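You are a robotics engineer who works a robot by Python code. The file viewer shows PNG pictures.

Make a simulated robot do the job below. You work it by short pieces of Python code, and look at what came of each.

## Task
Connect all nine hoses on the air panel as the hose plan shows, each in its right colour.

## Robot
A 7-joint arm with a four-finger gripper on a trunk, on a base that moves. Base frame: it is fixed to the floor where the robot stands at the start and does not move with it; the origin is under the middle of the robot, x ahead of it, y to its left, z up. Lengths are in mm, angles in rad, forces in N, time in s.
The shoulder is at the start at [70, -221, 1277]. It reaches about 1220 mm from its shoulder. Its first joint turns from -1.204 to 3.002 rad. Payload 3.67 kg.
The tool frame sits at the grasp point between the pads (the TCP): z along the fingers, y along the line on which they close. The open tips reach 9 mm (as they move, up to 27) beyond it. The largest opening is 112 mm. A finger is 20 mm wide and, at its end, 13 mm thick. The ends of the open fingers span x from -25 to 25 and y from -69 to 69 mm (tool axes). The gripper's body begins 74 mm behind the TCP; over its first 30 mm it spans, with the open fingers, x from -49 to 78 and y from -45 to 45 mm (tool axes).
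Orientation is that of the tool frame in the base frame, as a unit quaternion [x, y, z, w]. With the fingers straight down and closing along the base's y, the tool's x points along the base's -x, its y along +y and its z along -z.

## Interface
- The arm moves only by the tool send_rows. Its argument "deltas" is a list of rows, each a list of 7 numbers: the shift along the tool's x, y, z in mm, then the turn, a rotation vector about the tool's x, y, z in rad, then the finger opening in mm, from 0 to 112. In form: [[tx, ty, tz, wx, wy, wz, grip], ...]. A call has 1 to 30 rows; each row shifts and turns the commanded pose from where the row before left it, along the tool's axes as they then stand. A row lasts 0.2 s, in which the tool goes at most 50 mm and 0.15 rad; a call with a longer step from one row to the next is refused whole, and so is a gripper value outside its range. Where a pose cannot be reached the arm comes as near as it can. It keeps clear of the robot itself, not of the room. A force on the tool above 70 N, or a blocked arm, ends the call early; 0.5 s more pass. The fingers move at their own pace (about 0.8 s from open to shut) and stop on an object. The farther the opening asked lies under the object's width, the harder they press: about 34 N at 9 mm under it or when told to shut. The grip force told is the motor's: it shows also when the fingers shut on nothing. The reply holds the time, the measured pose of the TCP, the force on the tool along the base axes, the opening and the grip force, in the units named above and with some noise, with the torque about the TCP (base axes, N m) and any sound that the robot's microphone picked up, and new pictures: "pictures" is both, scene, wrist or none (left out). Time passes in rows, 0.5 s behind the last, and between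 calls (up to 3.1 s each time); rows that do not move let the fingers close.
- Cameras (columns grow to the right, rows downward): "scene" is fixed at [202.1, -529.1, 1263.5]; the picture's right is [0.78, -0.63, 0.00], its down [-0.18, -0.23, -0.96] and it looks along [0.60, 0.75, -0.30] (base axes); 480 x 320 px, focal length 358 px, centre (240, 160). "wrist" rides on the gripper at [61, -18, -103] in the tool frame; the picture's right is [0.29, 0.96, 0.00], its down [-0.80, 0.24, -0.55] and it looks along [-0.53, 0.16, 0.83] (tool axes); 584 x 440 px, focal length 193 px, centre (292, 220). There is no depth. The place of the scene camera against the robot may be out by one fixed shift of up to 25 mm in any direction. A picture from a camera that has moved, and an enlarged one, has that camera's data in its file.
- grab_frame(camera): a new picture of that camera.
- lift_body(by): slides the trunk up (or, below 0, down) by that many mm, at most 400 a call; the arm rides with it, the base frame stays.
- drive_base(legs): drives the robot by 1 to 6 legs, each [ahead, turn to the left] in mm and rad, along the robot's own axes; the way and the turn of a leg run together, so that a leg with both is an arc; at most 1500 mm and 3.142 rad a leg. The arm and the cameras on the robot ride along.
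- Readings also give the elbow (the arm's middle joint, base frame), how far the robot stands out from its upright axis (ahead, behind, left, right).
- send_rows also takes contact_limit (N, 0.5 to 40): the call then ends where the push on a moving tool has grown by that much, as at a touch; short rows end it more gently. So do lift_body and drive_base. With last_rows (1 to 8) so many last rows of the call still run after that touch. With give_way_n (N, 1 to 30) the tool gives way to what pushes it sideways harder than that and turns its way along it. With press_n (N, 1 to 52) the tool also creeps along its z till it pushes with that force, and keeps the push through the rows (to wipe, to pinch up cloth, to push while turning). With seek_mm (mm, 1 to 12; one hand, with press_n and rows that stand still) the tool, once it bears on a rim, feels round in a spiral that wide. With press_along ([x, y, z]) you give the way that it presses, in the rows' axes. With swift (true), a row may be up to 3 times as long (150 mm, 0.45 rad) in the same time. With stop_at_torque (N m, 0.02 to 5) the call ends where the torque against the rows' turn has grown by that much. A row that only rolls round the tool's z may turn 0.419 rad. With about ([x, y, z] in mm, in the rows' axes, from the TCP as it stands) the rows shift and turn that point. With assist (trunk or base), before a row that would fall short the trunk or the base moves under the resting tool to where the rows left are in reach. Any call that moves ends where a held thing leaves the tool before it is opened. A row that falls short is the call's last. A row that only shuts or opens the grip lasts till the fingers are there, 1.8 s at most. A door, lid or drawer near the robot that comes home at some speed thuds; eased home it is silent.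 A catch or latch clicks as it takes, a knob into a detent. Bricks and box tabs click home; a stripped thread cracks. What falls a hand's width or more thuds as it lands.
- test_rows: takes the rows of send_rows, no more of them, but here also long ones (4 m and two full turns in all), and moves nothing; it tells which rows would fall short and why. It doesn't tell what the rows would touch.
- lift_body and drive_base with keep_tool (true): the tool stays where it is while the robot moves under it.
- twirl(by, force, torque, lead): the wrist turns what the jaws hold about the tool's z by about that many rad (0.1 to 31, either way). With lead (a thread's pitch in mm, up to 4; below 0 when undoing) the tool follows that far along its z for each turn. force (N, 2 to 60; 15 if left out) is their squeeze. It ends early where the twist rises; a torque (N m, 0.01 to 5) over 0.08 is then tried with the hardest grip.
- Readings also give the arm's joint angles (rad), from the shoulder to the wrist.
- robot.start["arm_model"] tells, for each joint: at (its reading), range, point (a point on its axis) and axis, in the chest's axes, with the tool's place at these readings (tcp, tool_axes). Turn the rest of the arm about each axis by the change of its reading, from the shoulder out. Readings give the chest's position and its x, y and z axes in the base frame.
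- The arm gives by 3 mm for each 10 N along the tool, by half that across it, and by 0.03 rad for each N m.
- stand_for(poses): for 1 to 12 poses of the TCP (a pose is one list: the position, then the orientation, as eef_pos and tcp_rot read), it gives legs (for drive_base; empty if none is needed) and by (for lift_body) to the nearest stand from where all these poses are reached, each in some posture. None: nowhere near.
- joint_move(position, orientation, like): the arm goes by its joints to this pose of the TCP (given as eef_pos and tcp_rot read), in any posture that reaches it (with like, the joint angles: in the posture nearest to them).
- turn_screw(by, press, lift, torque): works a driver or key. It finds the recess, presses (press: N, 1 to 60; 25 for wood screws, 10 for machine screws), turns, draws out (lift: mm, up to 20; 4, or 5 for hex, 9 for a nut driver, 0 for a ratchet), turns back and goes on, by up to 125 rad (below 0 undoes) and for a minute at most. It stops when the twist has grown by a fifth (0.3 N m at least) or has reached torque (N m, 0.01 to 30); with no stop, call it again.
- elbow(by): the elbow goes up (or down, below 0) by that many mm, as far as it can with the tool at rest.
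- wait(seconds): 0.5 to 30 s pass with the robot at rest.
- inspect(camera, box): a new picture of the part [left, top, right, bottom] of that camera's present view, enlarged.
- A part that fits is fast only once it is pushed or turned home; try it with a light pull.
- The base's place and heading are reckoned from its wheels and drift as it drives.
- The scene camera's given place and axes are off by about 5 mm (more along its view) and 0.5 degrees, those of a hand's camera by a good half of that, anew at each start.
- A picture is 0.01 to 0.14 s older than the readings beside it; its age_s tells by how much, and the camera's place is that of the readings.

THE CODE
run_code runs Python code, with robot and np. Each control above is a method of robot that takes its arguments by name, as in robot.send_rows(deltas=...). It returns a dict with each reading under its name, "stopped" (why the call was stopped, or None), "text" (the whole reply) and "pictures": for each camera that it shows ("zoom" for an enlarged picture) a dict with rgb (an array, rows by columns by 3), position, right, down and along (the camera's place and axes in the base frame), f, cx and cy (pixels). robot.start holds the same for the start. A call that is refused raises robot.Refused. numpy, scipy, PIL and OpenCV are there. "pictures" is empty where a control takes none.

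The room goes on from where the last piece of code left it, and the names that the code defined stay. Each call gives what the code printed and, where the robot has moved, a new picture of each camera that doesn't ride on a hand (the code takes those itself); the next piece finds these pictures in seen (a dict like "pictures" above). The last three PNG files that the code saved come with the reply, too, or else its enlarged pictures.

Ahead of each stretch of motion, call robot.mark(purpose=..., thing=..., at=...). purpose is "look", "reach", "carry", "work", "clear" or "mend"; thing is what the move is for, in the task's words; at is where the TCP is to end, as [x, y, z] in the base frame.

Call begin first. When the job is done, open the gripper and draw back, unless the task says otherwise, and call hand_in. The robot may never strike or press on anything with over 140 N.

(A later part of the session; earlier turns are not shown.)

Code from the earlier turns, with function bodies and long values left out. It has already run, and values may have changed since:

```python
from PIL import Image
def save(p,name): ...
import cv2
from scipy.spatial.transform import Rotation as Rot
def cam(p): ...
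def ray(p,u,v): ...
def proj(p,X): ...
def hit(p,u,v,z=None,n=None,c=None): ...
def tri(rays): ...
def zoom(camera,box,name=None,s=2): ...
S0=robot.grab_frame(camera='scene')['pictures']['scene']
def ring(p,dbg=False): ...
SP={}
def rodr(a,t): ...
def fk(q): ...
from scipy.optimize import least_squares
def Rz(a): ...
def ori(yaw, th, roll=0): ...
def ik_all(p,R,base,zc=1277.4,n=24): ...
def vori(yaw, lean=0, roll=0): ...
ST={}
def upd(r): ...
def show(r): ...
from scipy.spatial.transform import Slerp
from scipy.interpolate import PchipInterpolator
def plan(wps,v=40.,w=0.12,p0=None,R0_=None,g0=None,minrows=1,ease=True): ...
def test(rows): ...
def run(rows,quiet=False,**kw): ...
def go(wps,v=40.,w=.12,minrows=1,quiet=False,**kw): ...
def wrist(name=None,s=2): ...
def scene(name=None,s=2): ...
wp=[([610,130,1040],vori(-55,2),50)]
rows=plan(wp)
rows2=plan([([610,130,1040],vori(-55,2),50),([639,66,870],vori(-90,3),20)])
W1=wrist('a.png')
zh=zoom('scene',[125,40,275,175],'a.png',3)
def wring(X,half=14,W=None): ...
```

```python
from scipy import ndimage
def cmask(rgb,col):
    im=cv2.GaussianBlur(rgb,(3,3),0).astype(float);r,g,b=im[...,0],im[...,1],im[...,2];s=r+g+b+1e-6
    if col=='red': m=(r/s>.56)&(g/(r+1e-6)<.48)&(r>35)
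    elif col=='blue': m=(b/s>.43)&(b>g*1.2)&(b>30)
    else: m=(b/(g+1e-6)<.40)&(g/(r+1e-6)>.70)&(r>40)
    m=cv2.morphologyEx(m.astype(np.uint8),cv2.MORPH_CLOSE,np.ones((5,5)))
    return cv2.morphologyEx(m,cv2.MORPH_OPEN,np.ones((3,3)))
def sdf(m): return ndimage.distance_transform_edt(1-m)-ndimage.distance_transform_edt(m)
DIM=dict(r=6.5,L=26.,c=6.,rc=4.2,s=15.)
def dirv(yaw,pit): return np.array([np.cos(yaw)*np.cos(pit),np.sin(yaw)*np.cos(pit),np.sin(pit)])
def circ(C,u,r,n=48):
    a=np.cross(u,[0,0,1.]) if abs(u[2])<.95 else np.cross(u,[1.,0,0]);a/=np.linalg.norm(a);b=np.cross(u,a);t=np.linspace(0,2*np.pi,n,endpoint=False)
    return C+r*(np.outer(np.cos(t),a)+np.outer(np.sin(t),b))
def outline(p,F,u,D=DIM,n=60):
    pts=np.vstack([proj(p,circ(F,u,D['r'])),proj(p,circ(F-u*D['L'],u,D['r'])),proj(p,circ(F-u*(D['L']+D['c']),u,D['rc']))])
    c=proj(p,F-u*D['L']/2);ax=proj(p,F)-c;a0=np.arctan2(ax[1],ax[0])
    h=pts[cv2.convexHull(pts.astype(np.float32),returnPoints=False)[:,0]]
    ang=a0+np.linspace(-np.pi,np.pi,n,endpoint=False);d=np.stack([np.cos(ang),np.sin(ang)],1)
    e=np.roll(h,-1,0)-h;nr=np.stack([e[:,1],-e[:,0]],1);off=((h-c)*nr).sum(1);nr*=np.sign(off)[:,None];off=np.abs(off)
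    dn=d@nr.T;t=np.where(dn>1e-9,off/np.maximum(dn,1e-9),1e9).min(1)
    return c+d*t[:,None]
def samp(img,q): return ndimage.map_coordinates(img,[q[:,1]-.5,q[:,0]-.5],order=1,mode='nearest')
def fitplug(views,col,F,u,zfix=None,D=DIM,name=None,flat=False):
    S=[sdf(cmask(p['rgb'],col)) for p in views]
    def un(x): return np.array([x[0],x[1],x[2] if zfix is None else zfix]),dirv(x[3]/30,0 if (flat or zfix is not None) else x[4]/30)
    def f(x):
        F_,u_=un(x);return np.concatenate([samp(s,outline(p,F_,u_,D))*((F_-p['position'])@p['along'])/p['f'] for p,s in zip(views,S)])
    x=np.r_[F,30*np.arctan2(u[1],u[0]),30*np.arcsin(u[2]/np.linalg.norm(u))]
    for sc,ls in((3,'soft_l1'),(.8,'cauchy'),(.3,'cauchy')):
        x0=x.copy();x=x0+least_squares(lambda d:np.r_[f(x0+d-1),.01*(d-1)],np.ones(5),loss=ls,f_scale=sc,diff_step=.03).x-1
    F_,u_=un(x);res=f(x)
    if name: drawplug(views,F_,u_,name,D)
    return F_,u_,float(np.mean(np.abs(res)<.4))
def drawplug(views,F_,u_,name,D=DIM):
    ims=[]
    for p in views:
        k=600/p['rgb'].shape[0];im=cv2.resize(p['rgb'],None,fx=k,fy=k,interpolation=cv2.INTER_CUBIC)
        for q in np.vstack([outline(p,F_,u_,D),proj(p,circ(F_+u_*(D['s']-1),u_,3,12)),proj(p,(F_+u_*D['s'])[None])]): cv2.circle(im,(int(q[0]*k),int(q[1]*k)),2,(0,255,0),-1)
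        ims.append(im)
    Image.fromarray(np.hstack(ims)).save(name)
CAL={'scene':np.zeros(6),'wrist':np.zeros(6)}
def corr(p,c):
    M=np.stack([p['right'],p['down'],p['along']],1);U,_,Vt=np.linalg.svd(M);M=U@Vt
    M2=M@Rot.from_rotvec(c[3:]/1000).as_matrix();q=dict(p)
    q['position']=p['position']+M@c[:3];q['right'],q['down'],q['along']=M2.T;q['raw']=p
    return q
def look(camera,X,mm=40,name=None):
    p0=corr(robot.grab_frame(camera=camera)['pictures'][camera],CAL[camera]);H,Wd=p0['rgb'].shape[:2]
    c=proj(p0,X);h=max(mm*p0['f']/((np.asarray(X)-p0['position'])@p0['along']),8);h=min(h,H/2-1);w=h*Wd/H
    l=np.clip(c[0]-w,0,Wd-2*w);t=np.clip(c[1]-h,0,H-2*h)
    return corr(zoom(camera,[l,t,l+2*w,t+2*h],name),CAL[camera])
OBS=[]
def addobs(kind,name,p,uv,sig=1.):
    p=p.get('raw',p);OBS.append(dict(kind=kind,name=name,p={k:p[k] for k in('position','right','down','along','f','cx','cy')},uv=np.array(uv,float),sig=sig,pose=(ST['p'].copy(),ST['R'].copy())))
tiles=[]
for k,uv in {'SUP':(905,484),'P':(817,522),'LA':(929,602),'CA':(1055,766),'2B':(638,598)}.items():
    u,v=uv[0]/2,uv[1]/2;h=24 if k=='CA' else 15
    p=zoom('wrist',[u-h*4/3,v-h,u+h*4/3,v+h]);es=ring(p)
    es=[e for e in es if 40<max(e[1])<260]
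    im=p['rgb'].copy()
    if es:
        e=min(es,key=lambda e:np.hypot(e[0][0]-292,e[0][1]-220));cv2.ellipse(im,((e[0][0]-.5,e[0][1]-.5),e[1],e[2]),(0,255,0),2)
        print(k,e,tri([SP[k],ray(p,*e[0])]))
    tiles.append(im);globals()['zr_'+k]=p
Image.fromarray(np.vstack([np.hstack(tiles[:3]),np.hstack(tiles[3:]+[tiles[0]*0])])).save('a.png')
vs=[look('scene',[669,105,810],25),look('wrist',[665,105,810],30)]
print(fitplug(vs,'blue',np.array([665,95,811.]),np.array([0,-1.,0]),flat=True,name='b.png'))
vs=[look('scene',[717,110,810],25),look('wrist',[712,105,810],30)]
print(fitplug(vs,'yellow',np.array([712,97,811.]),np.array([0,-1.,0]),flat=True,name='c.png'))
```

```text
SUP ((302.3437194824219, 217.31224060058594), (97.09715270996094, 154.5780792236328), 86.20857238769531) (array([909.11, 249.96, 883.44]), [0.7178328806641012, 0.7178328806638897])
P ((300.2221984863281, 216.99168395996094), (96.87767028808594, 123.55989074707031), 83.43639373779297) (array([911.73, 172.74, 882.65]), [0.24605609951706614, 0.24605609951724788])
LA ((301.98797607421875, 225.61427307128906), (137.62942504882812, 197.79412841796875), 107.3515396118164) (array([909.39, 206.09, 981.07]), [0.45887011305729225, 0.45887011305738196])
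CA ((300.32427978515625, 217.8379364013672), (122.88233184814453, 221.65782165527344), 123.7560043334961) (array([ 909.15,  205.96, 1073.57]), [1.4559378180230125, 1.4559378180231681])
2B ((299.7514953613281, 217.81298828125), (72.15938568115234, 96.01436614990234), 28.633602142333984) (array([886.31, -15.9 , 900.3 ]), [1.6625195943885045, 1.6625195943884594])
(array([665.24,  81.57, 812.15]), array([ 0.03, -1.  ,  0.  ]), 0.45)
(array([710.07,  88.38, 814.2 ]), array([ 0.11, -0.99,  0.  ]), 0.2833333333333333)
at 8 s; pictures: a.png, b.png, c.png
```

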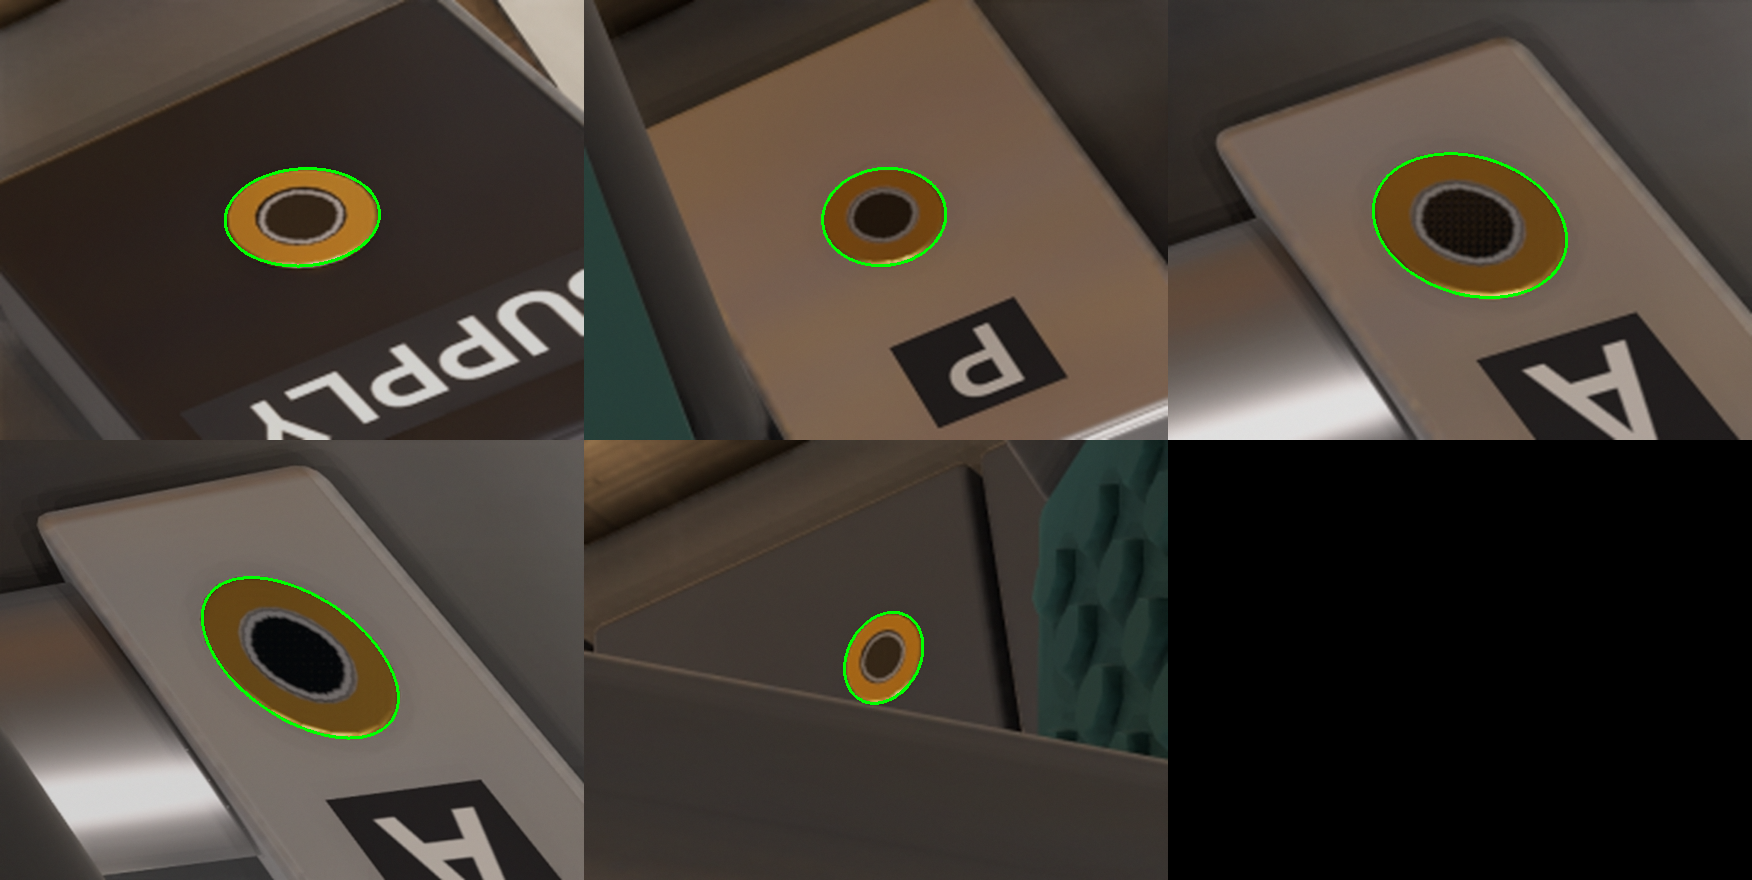

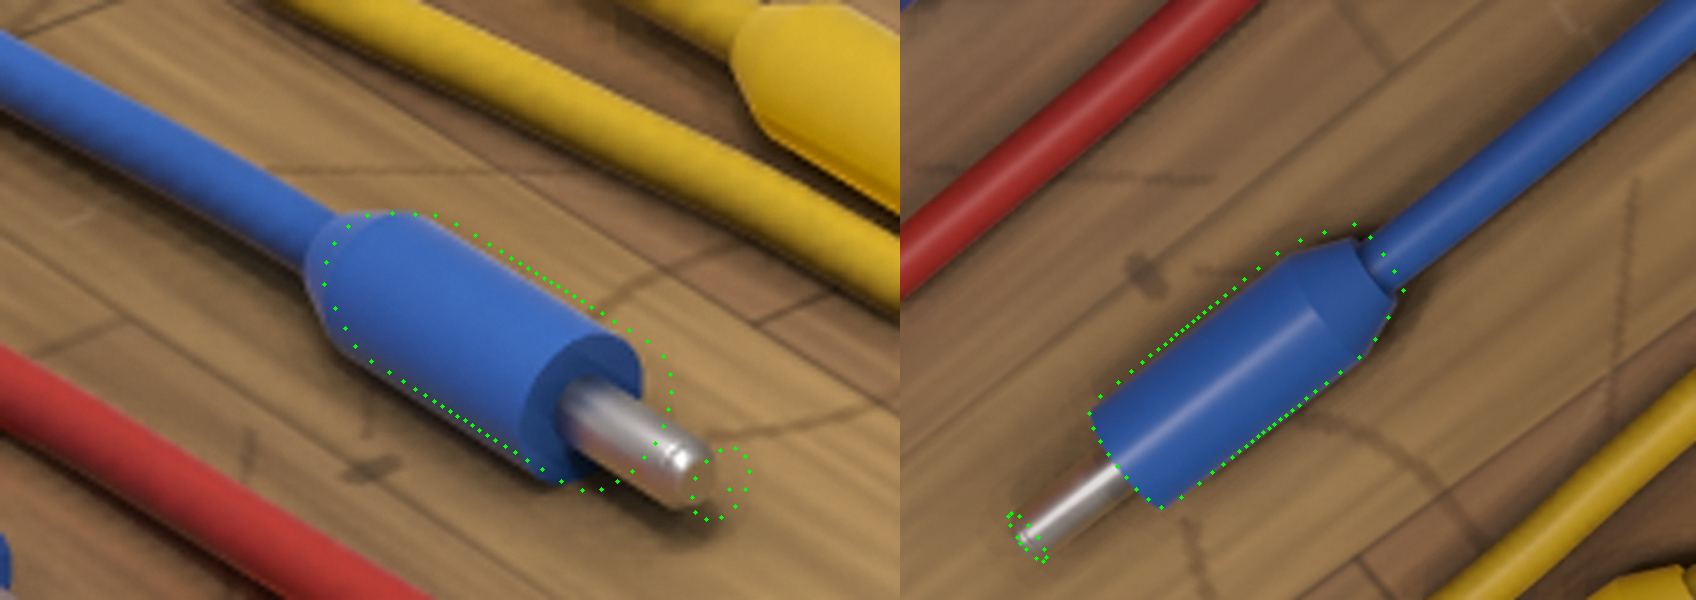

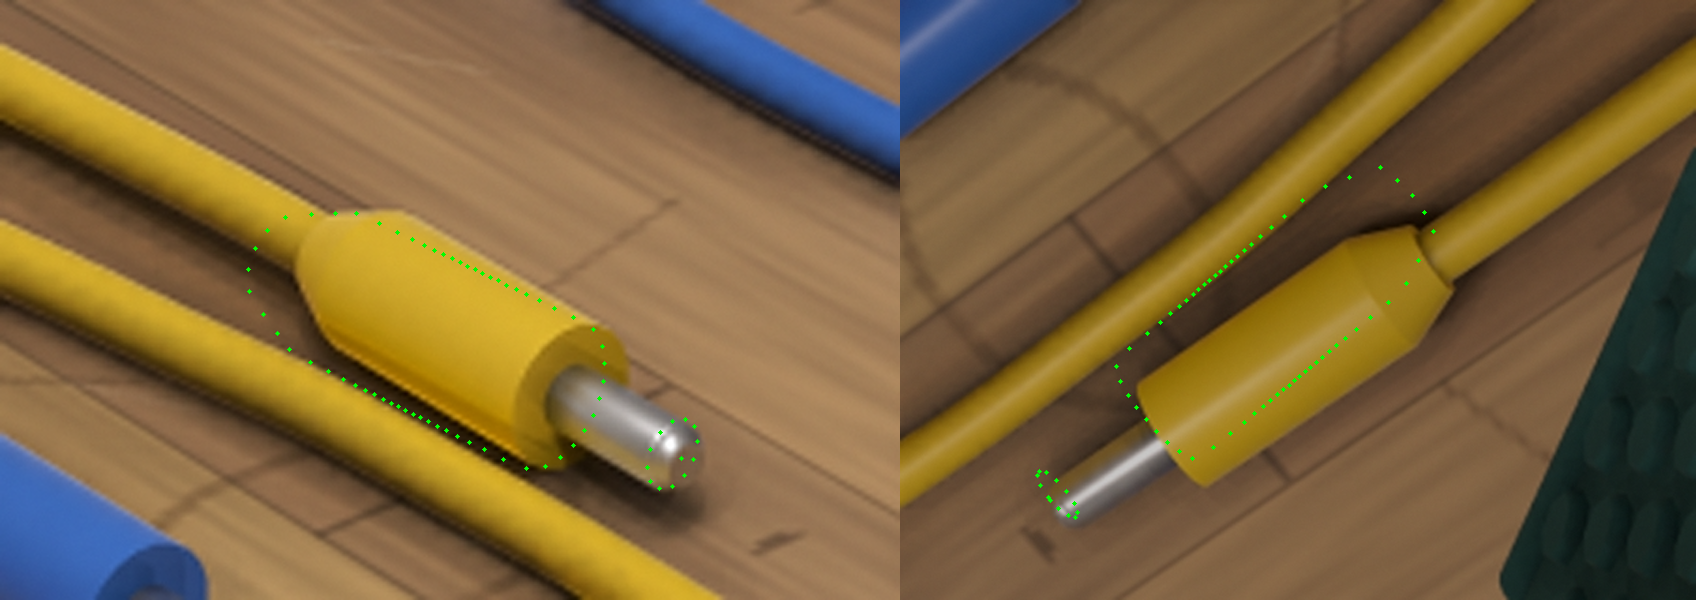

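```python
def blob(p,col,near):
    m=cmask(p['rgb'],col);dt=ndimage.distance_transform_edt(m)
    k=p['f']/((np.asarray(near)-p['position'])@p['along'])
    core=dt>4.6*k;lab,n=ndimage.label(core);c=proj(p,near)
    cs=[np.array(ndimage.center_of_mass(lab==i+1))[::-1] for i in range(n) if (lab==i+1).sum()>8*k*k]
    return min(cs,key=lambda q:np.linalg.norm(q-c)) if cs else None
def findplug(camera,col,X,yaw,z=None,mm=30,name=None):
    z=ZP if z is None else z
    u=dirv(np.radians(yaw),0);X=np.array([X[0],X[1],z],float)
    p=look(camera,X-u*10,mm);b=blob(p,col,X-u*14)
    F=hit(p,*b,z)+u*14.5
    F,u,q=fitplug([p],col,F,u,zfix=z,name=name)
    return F,u,q,p
ZP=812.
for k,kk in {'SUP':'SUP','P':'P','LA':'LA','CA':'CA','2B':'2A'}.items():
    p=globals()['zr_'+k];e=min([e for e in ring(p) if 40<max(e[1])<260],key=lambda e:np.hypot(e[0][0]-292,e[0][1]-220));addobs('wrist',kk,p,e[0])
for k in SP:
    X=SP[k][0]+SP[k][1]*900;addobs('scene',k,S0,proj(S0,X))
PL={'H2R':('blue',(610,95),-90),'H4R':('blue',(665,85),-90),'H6R':('yellow',(714,90),-90),'H1R':('blue',(586,-92),-90),'H5L':('yellow',(672,362),90),'H7L':('blue',(757,398),90),'H7R':('blue',(781,-130),-88),'H3R':('red',(637,20),-90),'H5R':('yellow',(726,-168),-86)}
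ims=[]
for k,(col,X,yaw) in PL.items():
    for c in ('scene','wrist'):
        if c=='wrist' and k in('H3R','H5R'): continue
        F,u,q,p=findplug(c,col,X,yaw,name='t.png');ims.append(cv2.resize(np.array(Image.open('t.png')),(400,280)))
        print(k,c,F,round(np.degrees(np.arctan2(u[1],u[0])),1),q)
        if q>.6: addobs(c,k,p,proj(p,F-u*13))
Image.fromarray(np.vstack([np.hstack(ims[i*4:i*4+4]) for i in range(4)])).save('t.png')
zs=zoom('scene',[170,84,224,126],'a.png',3)
```

```text
H2R scene [608.12  93.17 812.  ] -91.5 0.2833333333333333
H2R wrist [611.11  90.6  812.  ] -87.9 0.5
H4R scene [663.73  84.14 812.  ] -91.0 0.26666666666666666
H4R wrist [665.89  81.41 812.  ] -89.2 0.5
H6R scene [713.24  89.81 812.  ] -89.4 0.5166666666666667
Traceback (most recent call last):
  File "code17", line 24, in <module>
    F,u,q,p=findplug(c,col,X,yaw,name='t.png');ims.append(cv2.resize(np.array(Image.open('t.png')),(400,280)))
            ~~~~~~~~^^^^^^^^^^^^^^^^^^^^^^^^^^
  File "code17", line 11, in findplug
    F=hit(p,*b,z)+u*14.5
      ~~~^^^^^^^^
TypeError: Value after * must be an iterable, not NoneType
at 8 s; pictures: t.png
```

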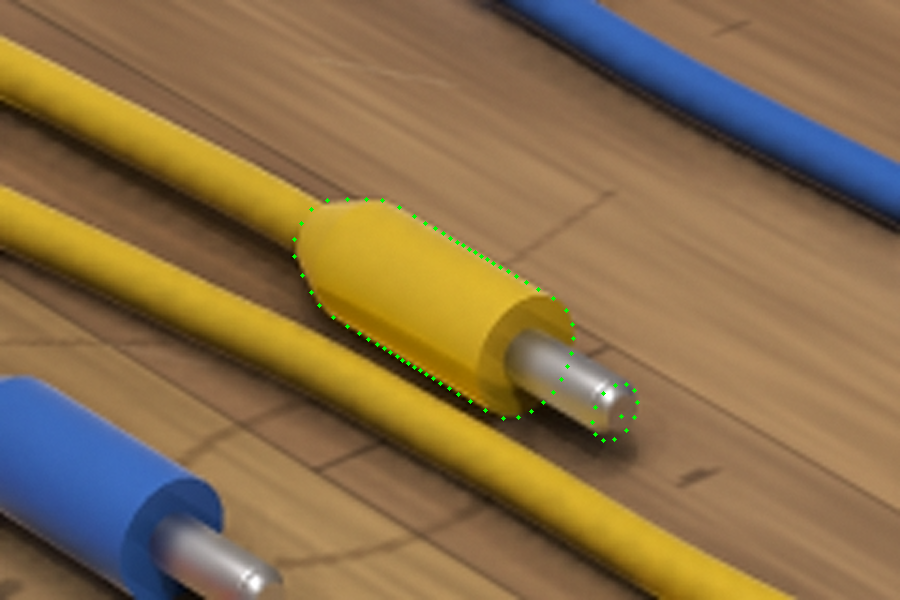

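```python
pw=look('wrist',[714,105,812],30);psn=look('scene',[714,105,812],30)
for p in (pw,psn):
    for X in ([714,103,817],[714,98,812],[708.5,103,812],[719.5,103,812],[730,103,805],[740,80,805],[704,103,805],[665,100,817]):
        c=proj(p,X).astype(int)
        if 0<=c[1]<p['rgb'].shape[0] and 0<=c[0]<p['rgb'].shape[1]: print(X,p['rgb'][c[1]-1:c[1]+2,c[0]-1:c[0]+2].reshape(-1,3).mean(0))
def feat(rgb,col):
    im=cv2.GaussianBlur(rgb,(3,3),0).astype(float)+2;r,g,b=im[...,0],im[...,1],im[...,2]
    if col=='yellow': return (g-b)/(r+6)
    if col=='blue': return (b-r)/(b+r+6)
    return (r-2*g+b)/(r+6)
Image.fromarray(np.hstack([np.clip(feat(pw['rgb'],'yellow')*300,0,255)[:320],np.clip(feat(psn['rgb'],'yellow')*300,0,255)]).astype(np.uint8)).save('a.png')
pb=look('wrist',[665,100,812],30);pr=look('scene',[637,35,812],30)
Image.fromarray(np.hstack([np.clip(feat(pb['rgb'],'blue')*200+100,0,255)[:320],np.clip(feat(pr['rgb'],'red')*200+100,0,255)]).astype(np.uint8)).save('b.png')
```

```text
[714, 103, 817] [175.11 141.    44.67]
[714, 98, 812] [183.56 152.    74.67]
[708.5, 103, 812] [142.89 107.56   7.  ]
[719.5, 103, 812] [157.33 123.67  20.78]
[730, 103, 805] [103.67  76.44  53.  ]
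[740, 80, 805] [139.78 107.22  73.  ]
[704, 103, 805] [157.33 123.78  26.89]
[714, 103, 817] [215.44 175.78  46.67]
[714, 98, 812] [208.44 169.22  43.56]
[708.5, 103, 812] [182.11 143.56  19.44]
[719.5, 103, 812] [217.89 178.11  46.22]
[730, 103, 805] [143.89 108.44  24.44]
[740, 80, 805] [172.67 135.56  94.33]
[704, 103, 805] [174.   139.89  36.22]
[665, 100, 817] [ 62.89 105.56 183.  ]
at 8 s; pictures: a.png, b.png
```

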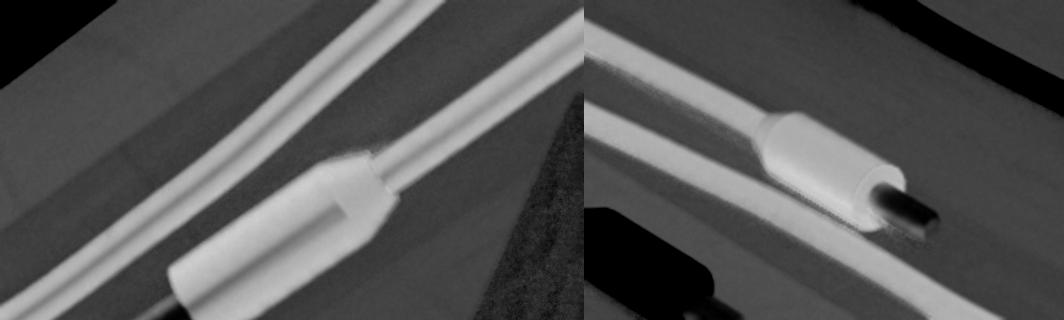

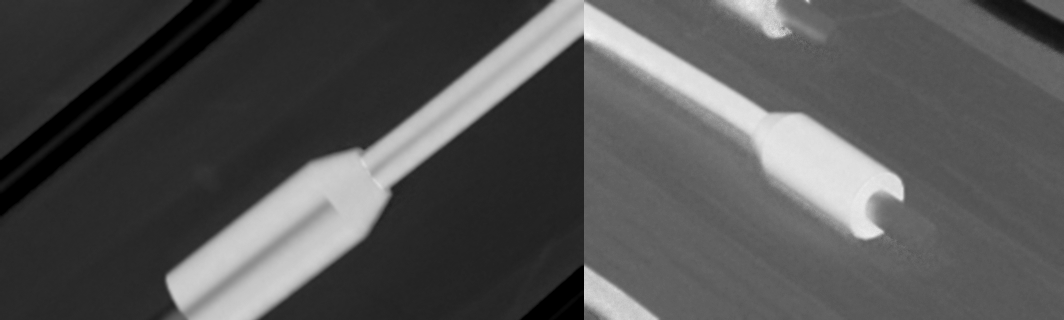

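```python
def cmask(rgb,col):
    f=feat(rgb,col);im=rgb.astype(float)
    m=f>{'yellow':.43,'blue':.12,'red':.30}[col]
    if col=='red': m&=im[...,0]>1.5*im[...,2]
    if col=='yellow': m&=(im[...,0]>im[...,1])&(im[...,1]>.66*im[...,0])
    m&=im.max(2)>28
    m=cv2.morphologyEx(m.astype(np.uint8),cv2.MORPH_OPEN,np.ones((3,3)))
    m=cv2.morphologyEx(m,cv2.MORPH_CLOSE,cv2.getStructuringElement(cv2.MORPH_ELLIPSE,(9,9)))
    lab,n=ndimage.label(1-m);sz=ndimage.sum(1-m,lab,range(1,n+1))
    for i,s in enumerate(sz):
        if s<2500 and not(((lab[0]==i+1).any())or((lab[-1]==i+1).any())or((lab[:,0]==i+1).any())or((lab[:,-1]==i+1).any())): m[lab==i+1]=1
    return m
for k,c in [('H4R','wrist'),('H2R','wrist'),('H6R','wrist'),('H5L','wrist'),('H7L','wrist'),('H7R','scene'),('H3R','scene')]:
    col,X,yaw=PL[k];F,u,q,p=findplug(c,col,X,yaw);S=sdf(cmask(p['rgb'],col))
    def f(x):
        D=dict(r=x[3],L=x[4],c=x[5],rc=x[6],s=15);return samp(S,outline(p,np.array([x[0],x[1],ZP]),dirv(x[2]/30,0),D,90))*((F-p['position'])@p['along'])/p['f']
    x0=np.r_[F[:2],30*np.arctan2(u[1],u[0]),6.3,26,6,4.2]
    s=least_squares(lambda d:f(x0+d-1),np.ones(7),loss='cauchy',f_scale=.3,diff_step=.03);print(k,c,x0+s.x-1,np.mean(abs(s.fun)<.3))
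```

```text
H4R wrist [665.5   81.25 -46.6    6.14  25.67   8.54   2.44] 0.9666666666666667
H2R wrist [610.61  90.46 -47.25   6.18  25.64   9.19  -2.34] 0.9666666666666667
H6R wrist [714.22  87.24 -46.96   6.27  26.16   8.4    2.17] 0.9
H5L wrist [680.27 358.88  49.34   6.25  26.42   9.3    1.87] 0.9555555555555556
H7L wrist [763.09 395.41  47.81   6.12  26.19   5.68   3.53] 0.9555555555555556
H7R scene [ 779.54 -132.85  -45.82    6.23   25.86    6.88    3.29] 0.8666666666666667
H3R scene [635.33  18.41 -46.46   6.28  26.23  10.82   1.54] 0.8555555555555555
at 8 s; pictures: 097_zoom.png, 099_zoom.png, 101_zoom.png
```

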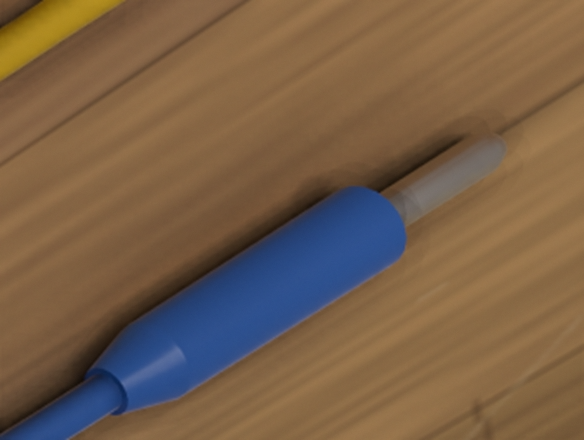

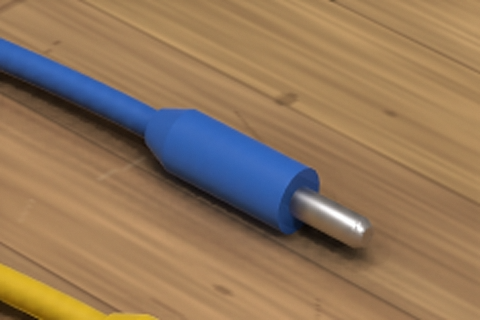

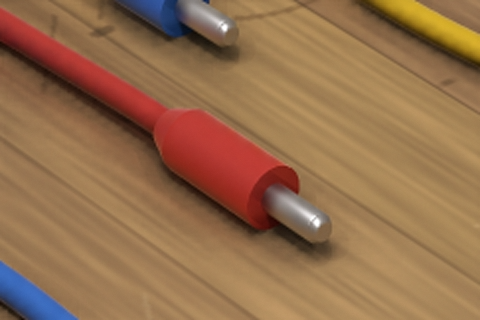

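```python
DIM.update(r=6.15,L=26.,c=6.,rc=3.8,s=14.5)
ims=[]
for k,(col,X,yaw) in PL.items():
    for c in ('scene','wrist'):
        if c=='wrist' and k in('H3R','H5R'): continue
        F,u,q,p=findplug(c,col,X,yaw,name='t.png');ims.append(cv2.resize(np.array(Image.open('t.png')),(400,280)))
        print(k,c,F,round(np.degrees(np.arctan2(u[1],u[0])),1),round(q,2))
        if q>.6: addobs(c,k,p,proj(p,F-u*13))
Image.fromarray(np.vstack([np.hstack(ims[i*4:i*4+4]) for i in range(4)])).save('b.png')
zs=zoom('scene',[166,86,226,126],'a.png',3)
zs2=zoom('scene',[166,135,226,175],'c.png',3)
```

```text
H2R scene [608.73  93.19 812.  ] -89.1 0.83
H2R wrist [610.66  90.36 812.  ] -90.0 0.93
H4R scene [664.61  84.51 812.  ] -87.6 0.8
H4R wrist [665.57  81.25 812.  ] -88.7 0.92
H6R scene [713.59  93.7  812.  ] -87.1 0.5
H6R wrist [714.25  87.1  812.  ] -89.5 0.93
H1R scene [585.48 -92.4  812.  ] -88.6 0.7
H1R wrist [585.5  -94.59 812.  ] -89.2 0.88
H5L scene [674.96 363.06 812.  ] 95.0 0.92
H5L wrist [680.19 358.93 812.  ] 94.6 0.93
H7L scene [757.99 399.89 812.  ] 91.8 0.92
H7L wrist [763.05 395.48 812.  ] 91.5 0.98
H7R scene [ 779.54 -131.22  812.  ] -87.3 0.72
H7R wrist [ 775.96 -133.46  812.  ] -88.1 0.92
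H3R scene [635.67  18.73 812.  ] -87.6 0.82
H5R scene [ 722.86 -166.8   812.  ] -85.2 0.67
at 8 s; pictures: b.png, a.png, c.png
```

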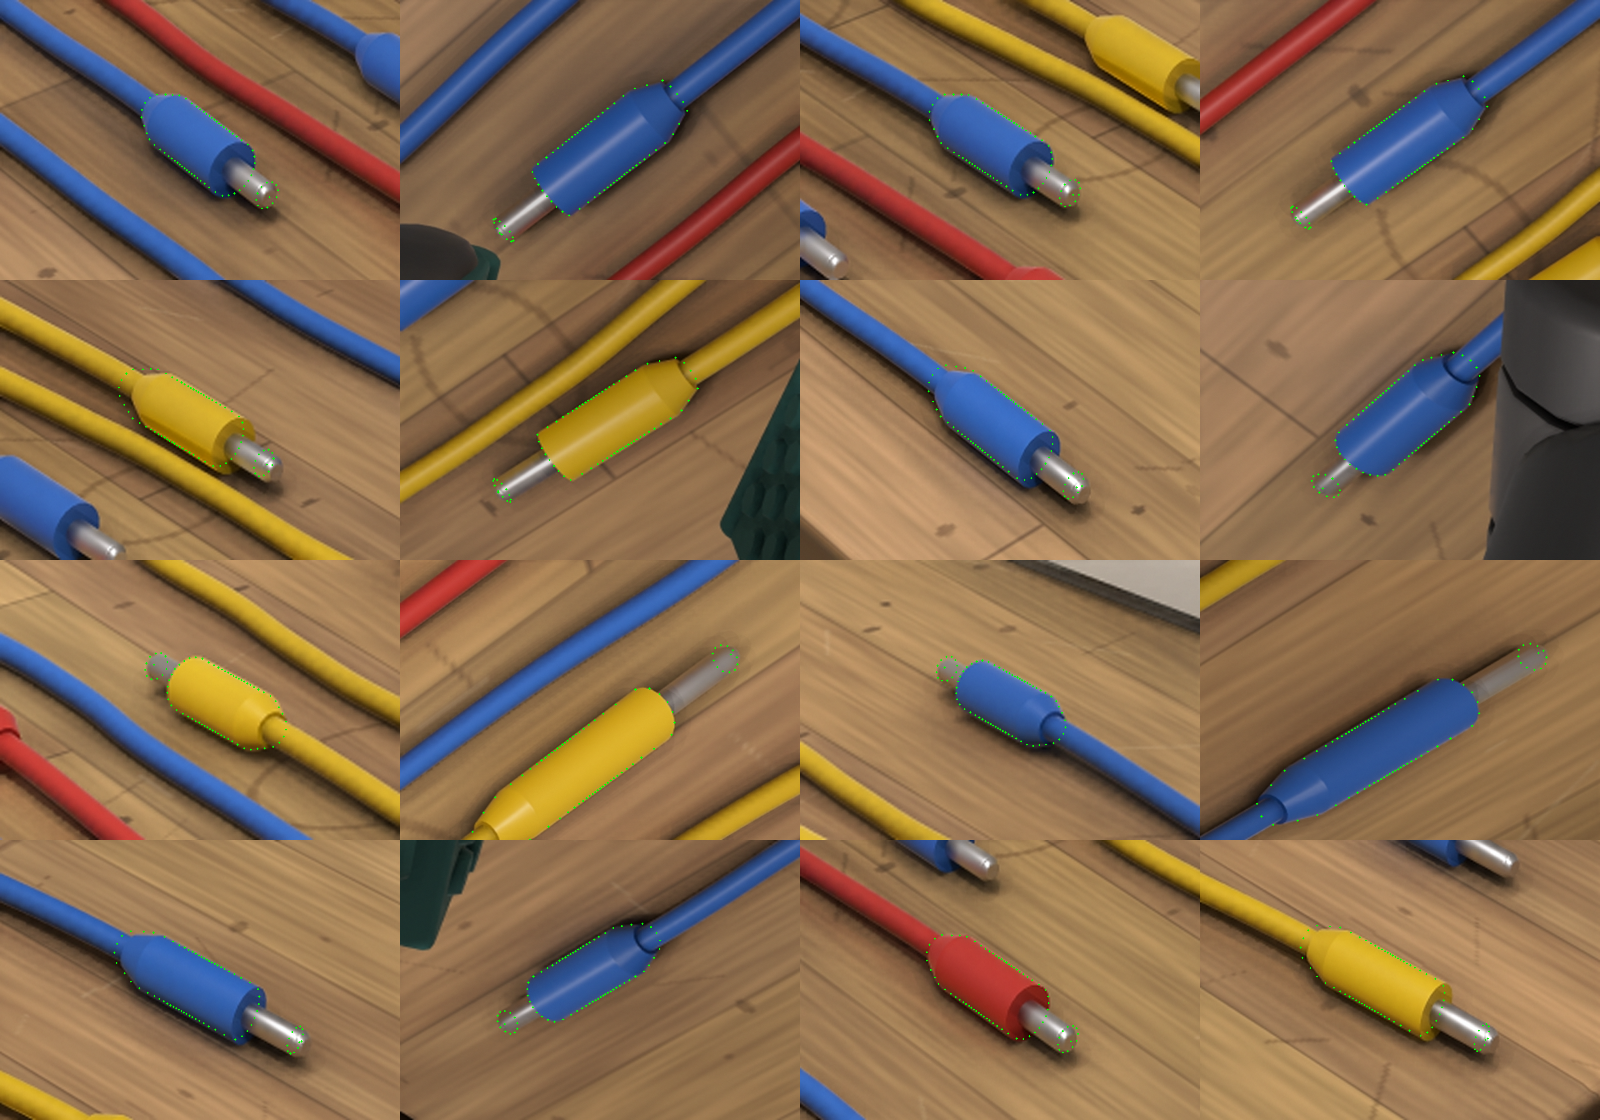

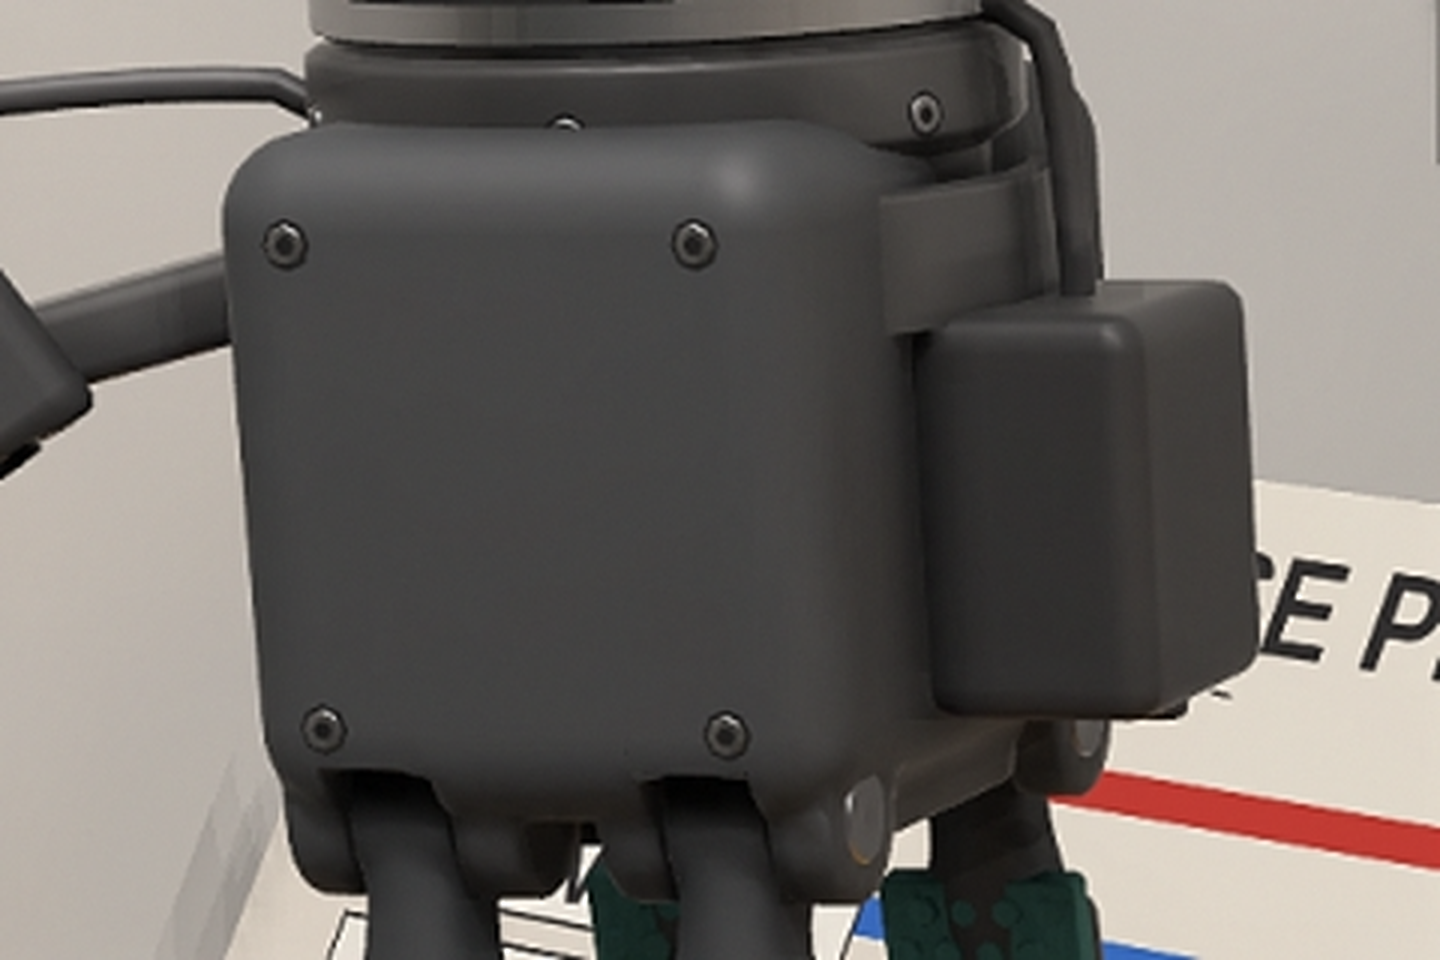

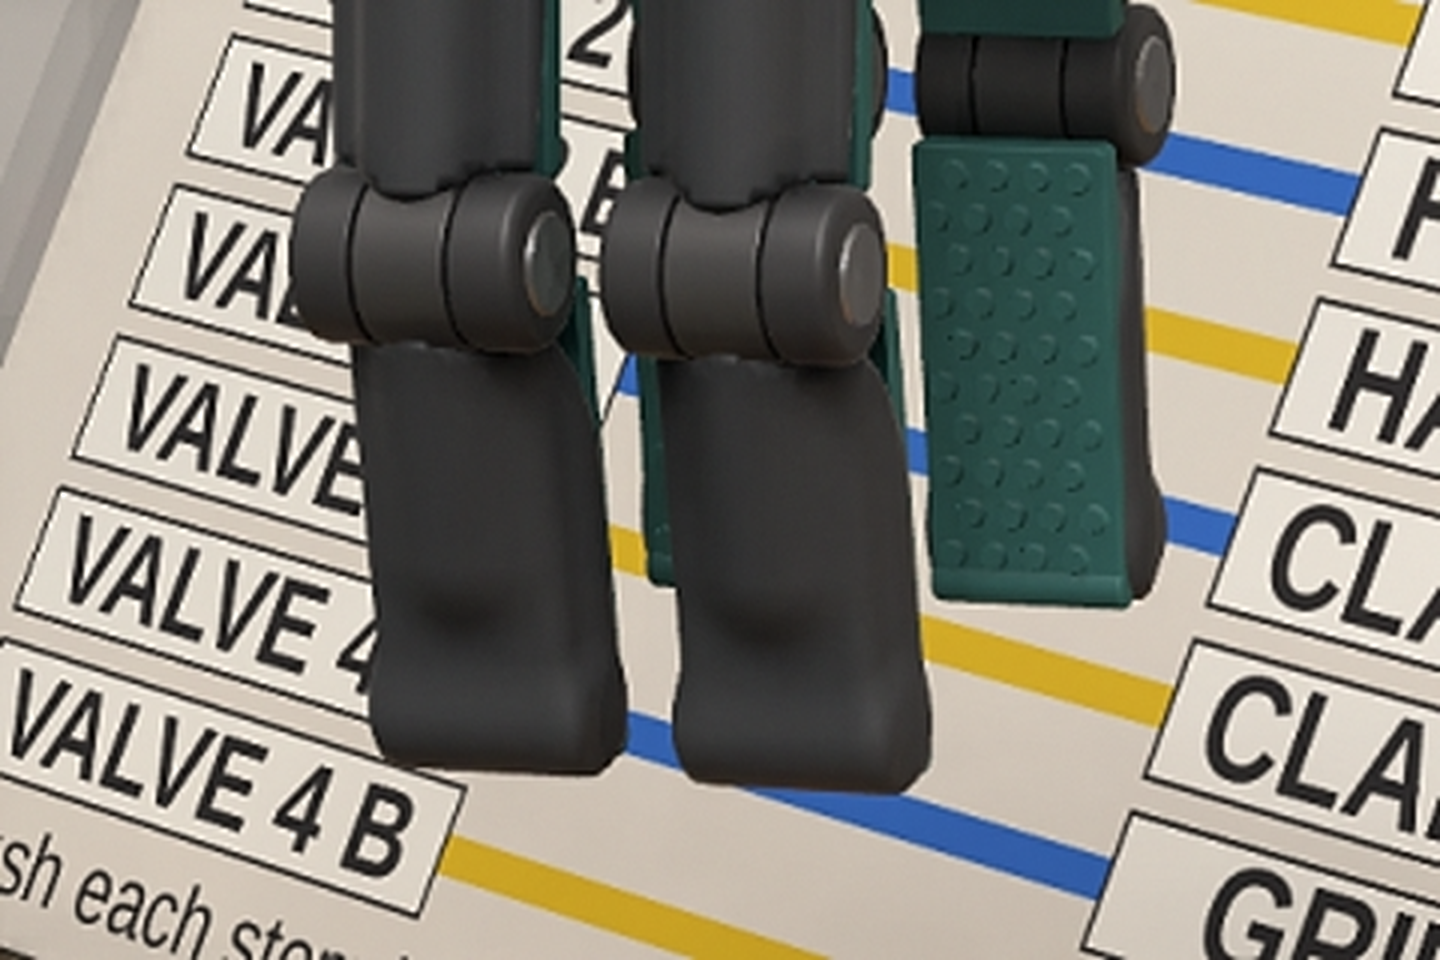

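```python
for k,uv in {'sA':(286,244),'sB':(694,243),'sC':(324,730),'sD':(726,735)}.items(): addobs('scene',k,zs,np.array(uv)/3)
r=go([([636,58,872],vori(-88,3),22)])
W2=wrist('a.png');S2=scene('b.png')
```

```text
{'stopped': None, 'clock': 10.6, 'eef_pos': [634.0, 59.4, 870.7], 'force': [-0.3, 0.2, 0.6], 'ft_torque': [0.02, 0.01, 0.03], 'finger_gap': 22.5, 'grasp_force': 0.0, 'joint angles': [1.616, 0.995, 1.105, 2.126, 1.361, 1.244, 0.068], 'elbow': [643.5, -376.2, 1275.5]}
["joints allow a turn about the tool's z of: [2.967, -2.967]"]
pos err [-2.   1.4 -1.3] rot err [ 0.24  0.05 -0.14]
at 11 s; pictures: scene, a.png, b.png
```

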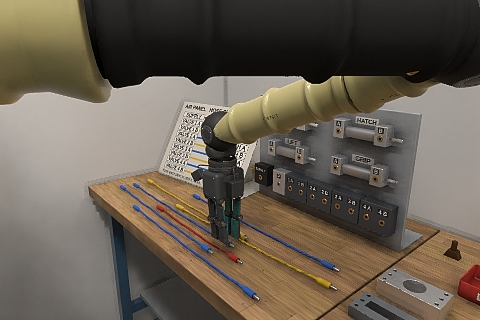

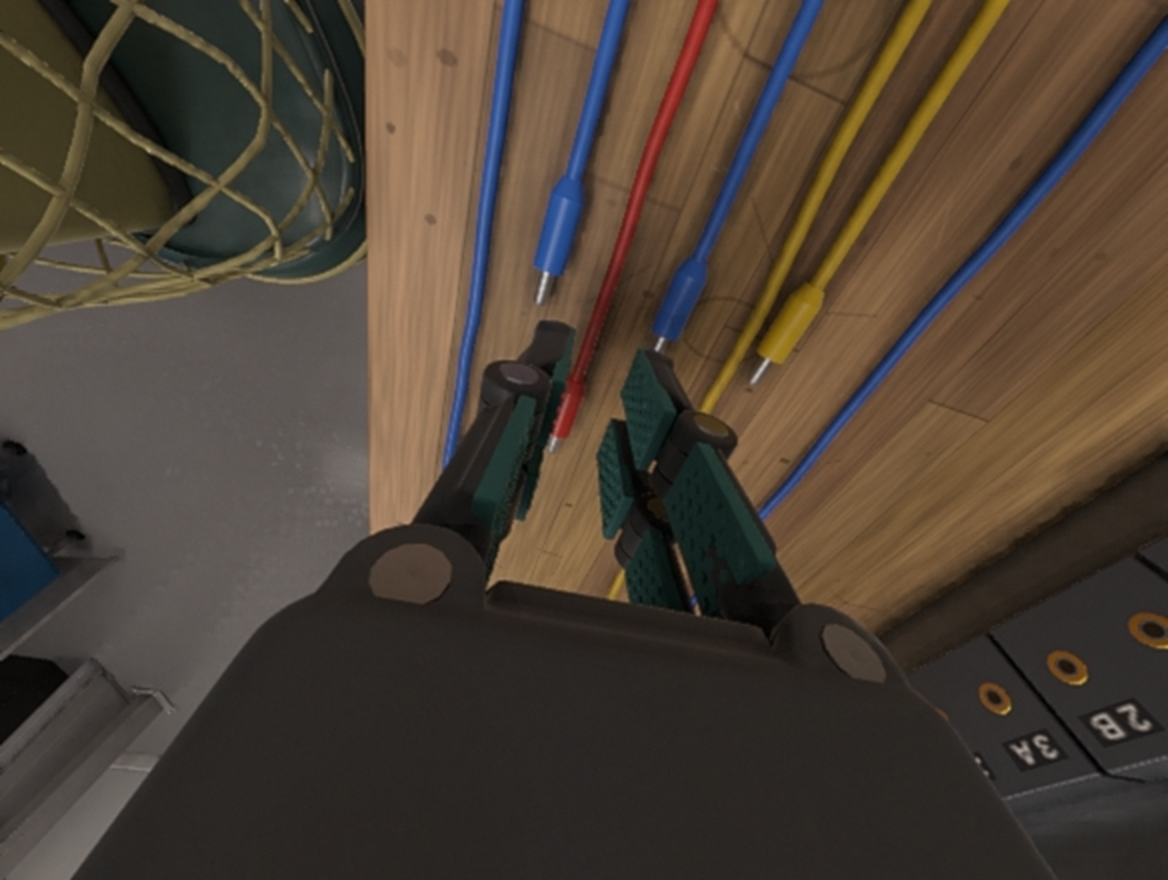

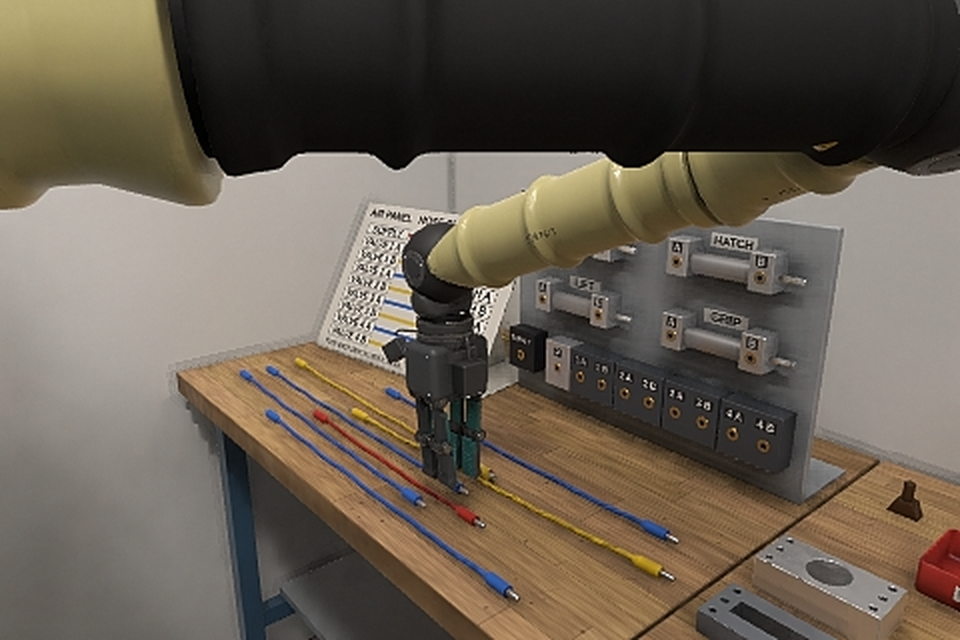

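```python
PORT={k:hit(S0,*proj(S0,SP[k][0]+SP[k][1]*900),n=np.array([1.,0,0]),c=911) for k in SP}
def ringobs(k,camera='wrist',mm=22,add=True):
    p=look(camera,PORT[k],mm);c=proj(p,PORT[k]);s=p['f']/((PORT[k]-p['position'])@p['along'])
    es=[e for e in ring(p) if 9*s<max(e[1])<32*s]
    im=p['rgb'].copy();e=None
    if es:
        e=min(es,key=lambda e:np.hypot(e[0][0]-c[0],e[0][1]-c[1]));cv2.ellipse(im,((e[0][0]-.5,e[0][1]-.5),e[1],e[2]),(0,255,0),2)
        if add: addobs(camera,k,p,e[0])
    return e,cv2.resize(im,(400,300)),p
ims=[ringobs(k)[1] for k in ('2B','3A')]
for k in ('H2R','H4R','H6R','H3R'):
    col,X,yaw=PL[k];F,u,q,p=findplug('wrist',col,X,yaw,name='t.png');ims.append(cv2.resize(np.array(Image.open('t.png')),(400,300)))
    print(k,F,round(np.degrees(np.arctan2(u[1],u[0])),1),round(q,2))
    if q>.6: addobs('wrist',k,p,proj(p,F-u*13))
Image.fromarray(np.vstack([np.hstack(ims[i*3:i*3+3]) for i in range(2)])).save('b.png')
zs=zoom('scene',[192,165,252,205],'a.png',3)
zf=zoom('wrist',[240,150,360,280],'c.png',2)
```

```text
H2R [609.46  86.81 812.  ] -89.3 0.87
H4R [662.98  78.03 812.  ] -88.9 0.85
H6R [710.64  83.8  812.  ] -89.5 0.83
Traceback (most recent call last):
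  File "code22", line 12, in <module>
    col,X,yaw=PL[k];F,u,q,p=findplug('wrist',col,X,yaw,name='t.png');ims.append(cv2.resize(np.array(Image.open('t.png')),(400,300)))
                            ~~~~~~~~^^^^^^^^^^^^^^^^^^^^^^^^^^^^^^^^
  File "code17", line 11, in findplug
    F=hit(p,*b,z)+u*14.5
      ~~~^^^^^^^^
TypeError: Value after * must be an iterable, not NoneType
at 11 s; pictures: t.png
```

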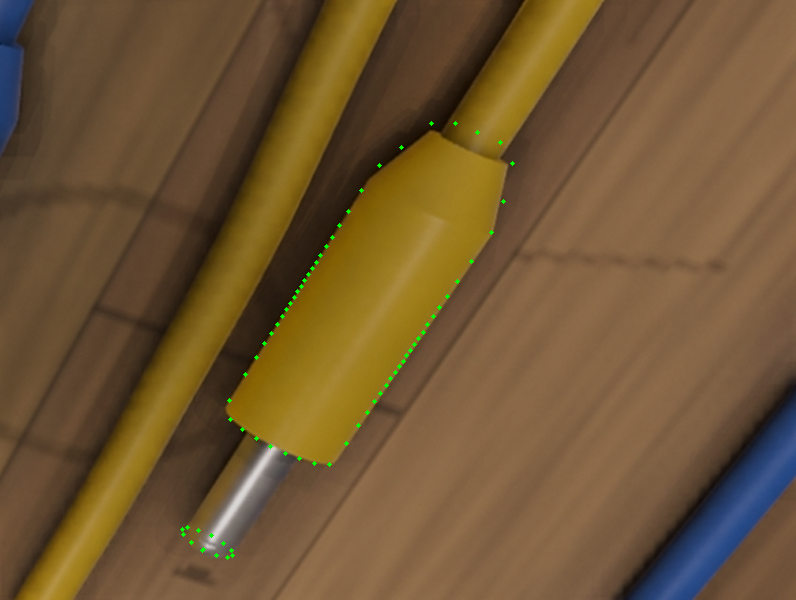

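```python
p=look('wrist',[635,30,812],30)
F,u,q=fitplug([p],'red',np.array([635,14,812.]),dirv(np.radians(-88),0),zfix=812,name='t.png');print(F,u,q)
ims.append(cv2.resize(np.array(Image.open('t.png')),(400,300)))
Image.fromarray(np.vstack([np.hstack(ims[i*3:i*3+3]) for i in range(2)])).save('b.png')
pH3=(p,proj(p,F-u*13))
zs=zoom('scene',[192,165,252,205],'a.png',3)
zf=zoom('wrist',[240,150,360,280],'c.png',2)
```

```text
[634.4   14.89 812.  ] [ 0.01 -1.    0.  ] 0.4666666666666667
at 11 s; pictures: b.png, a.png, c.png
```

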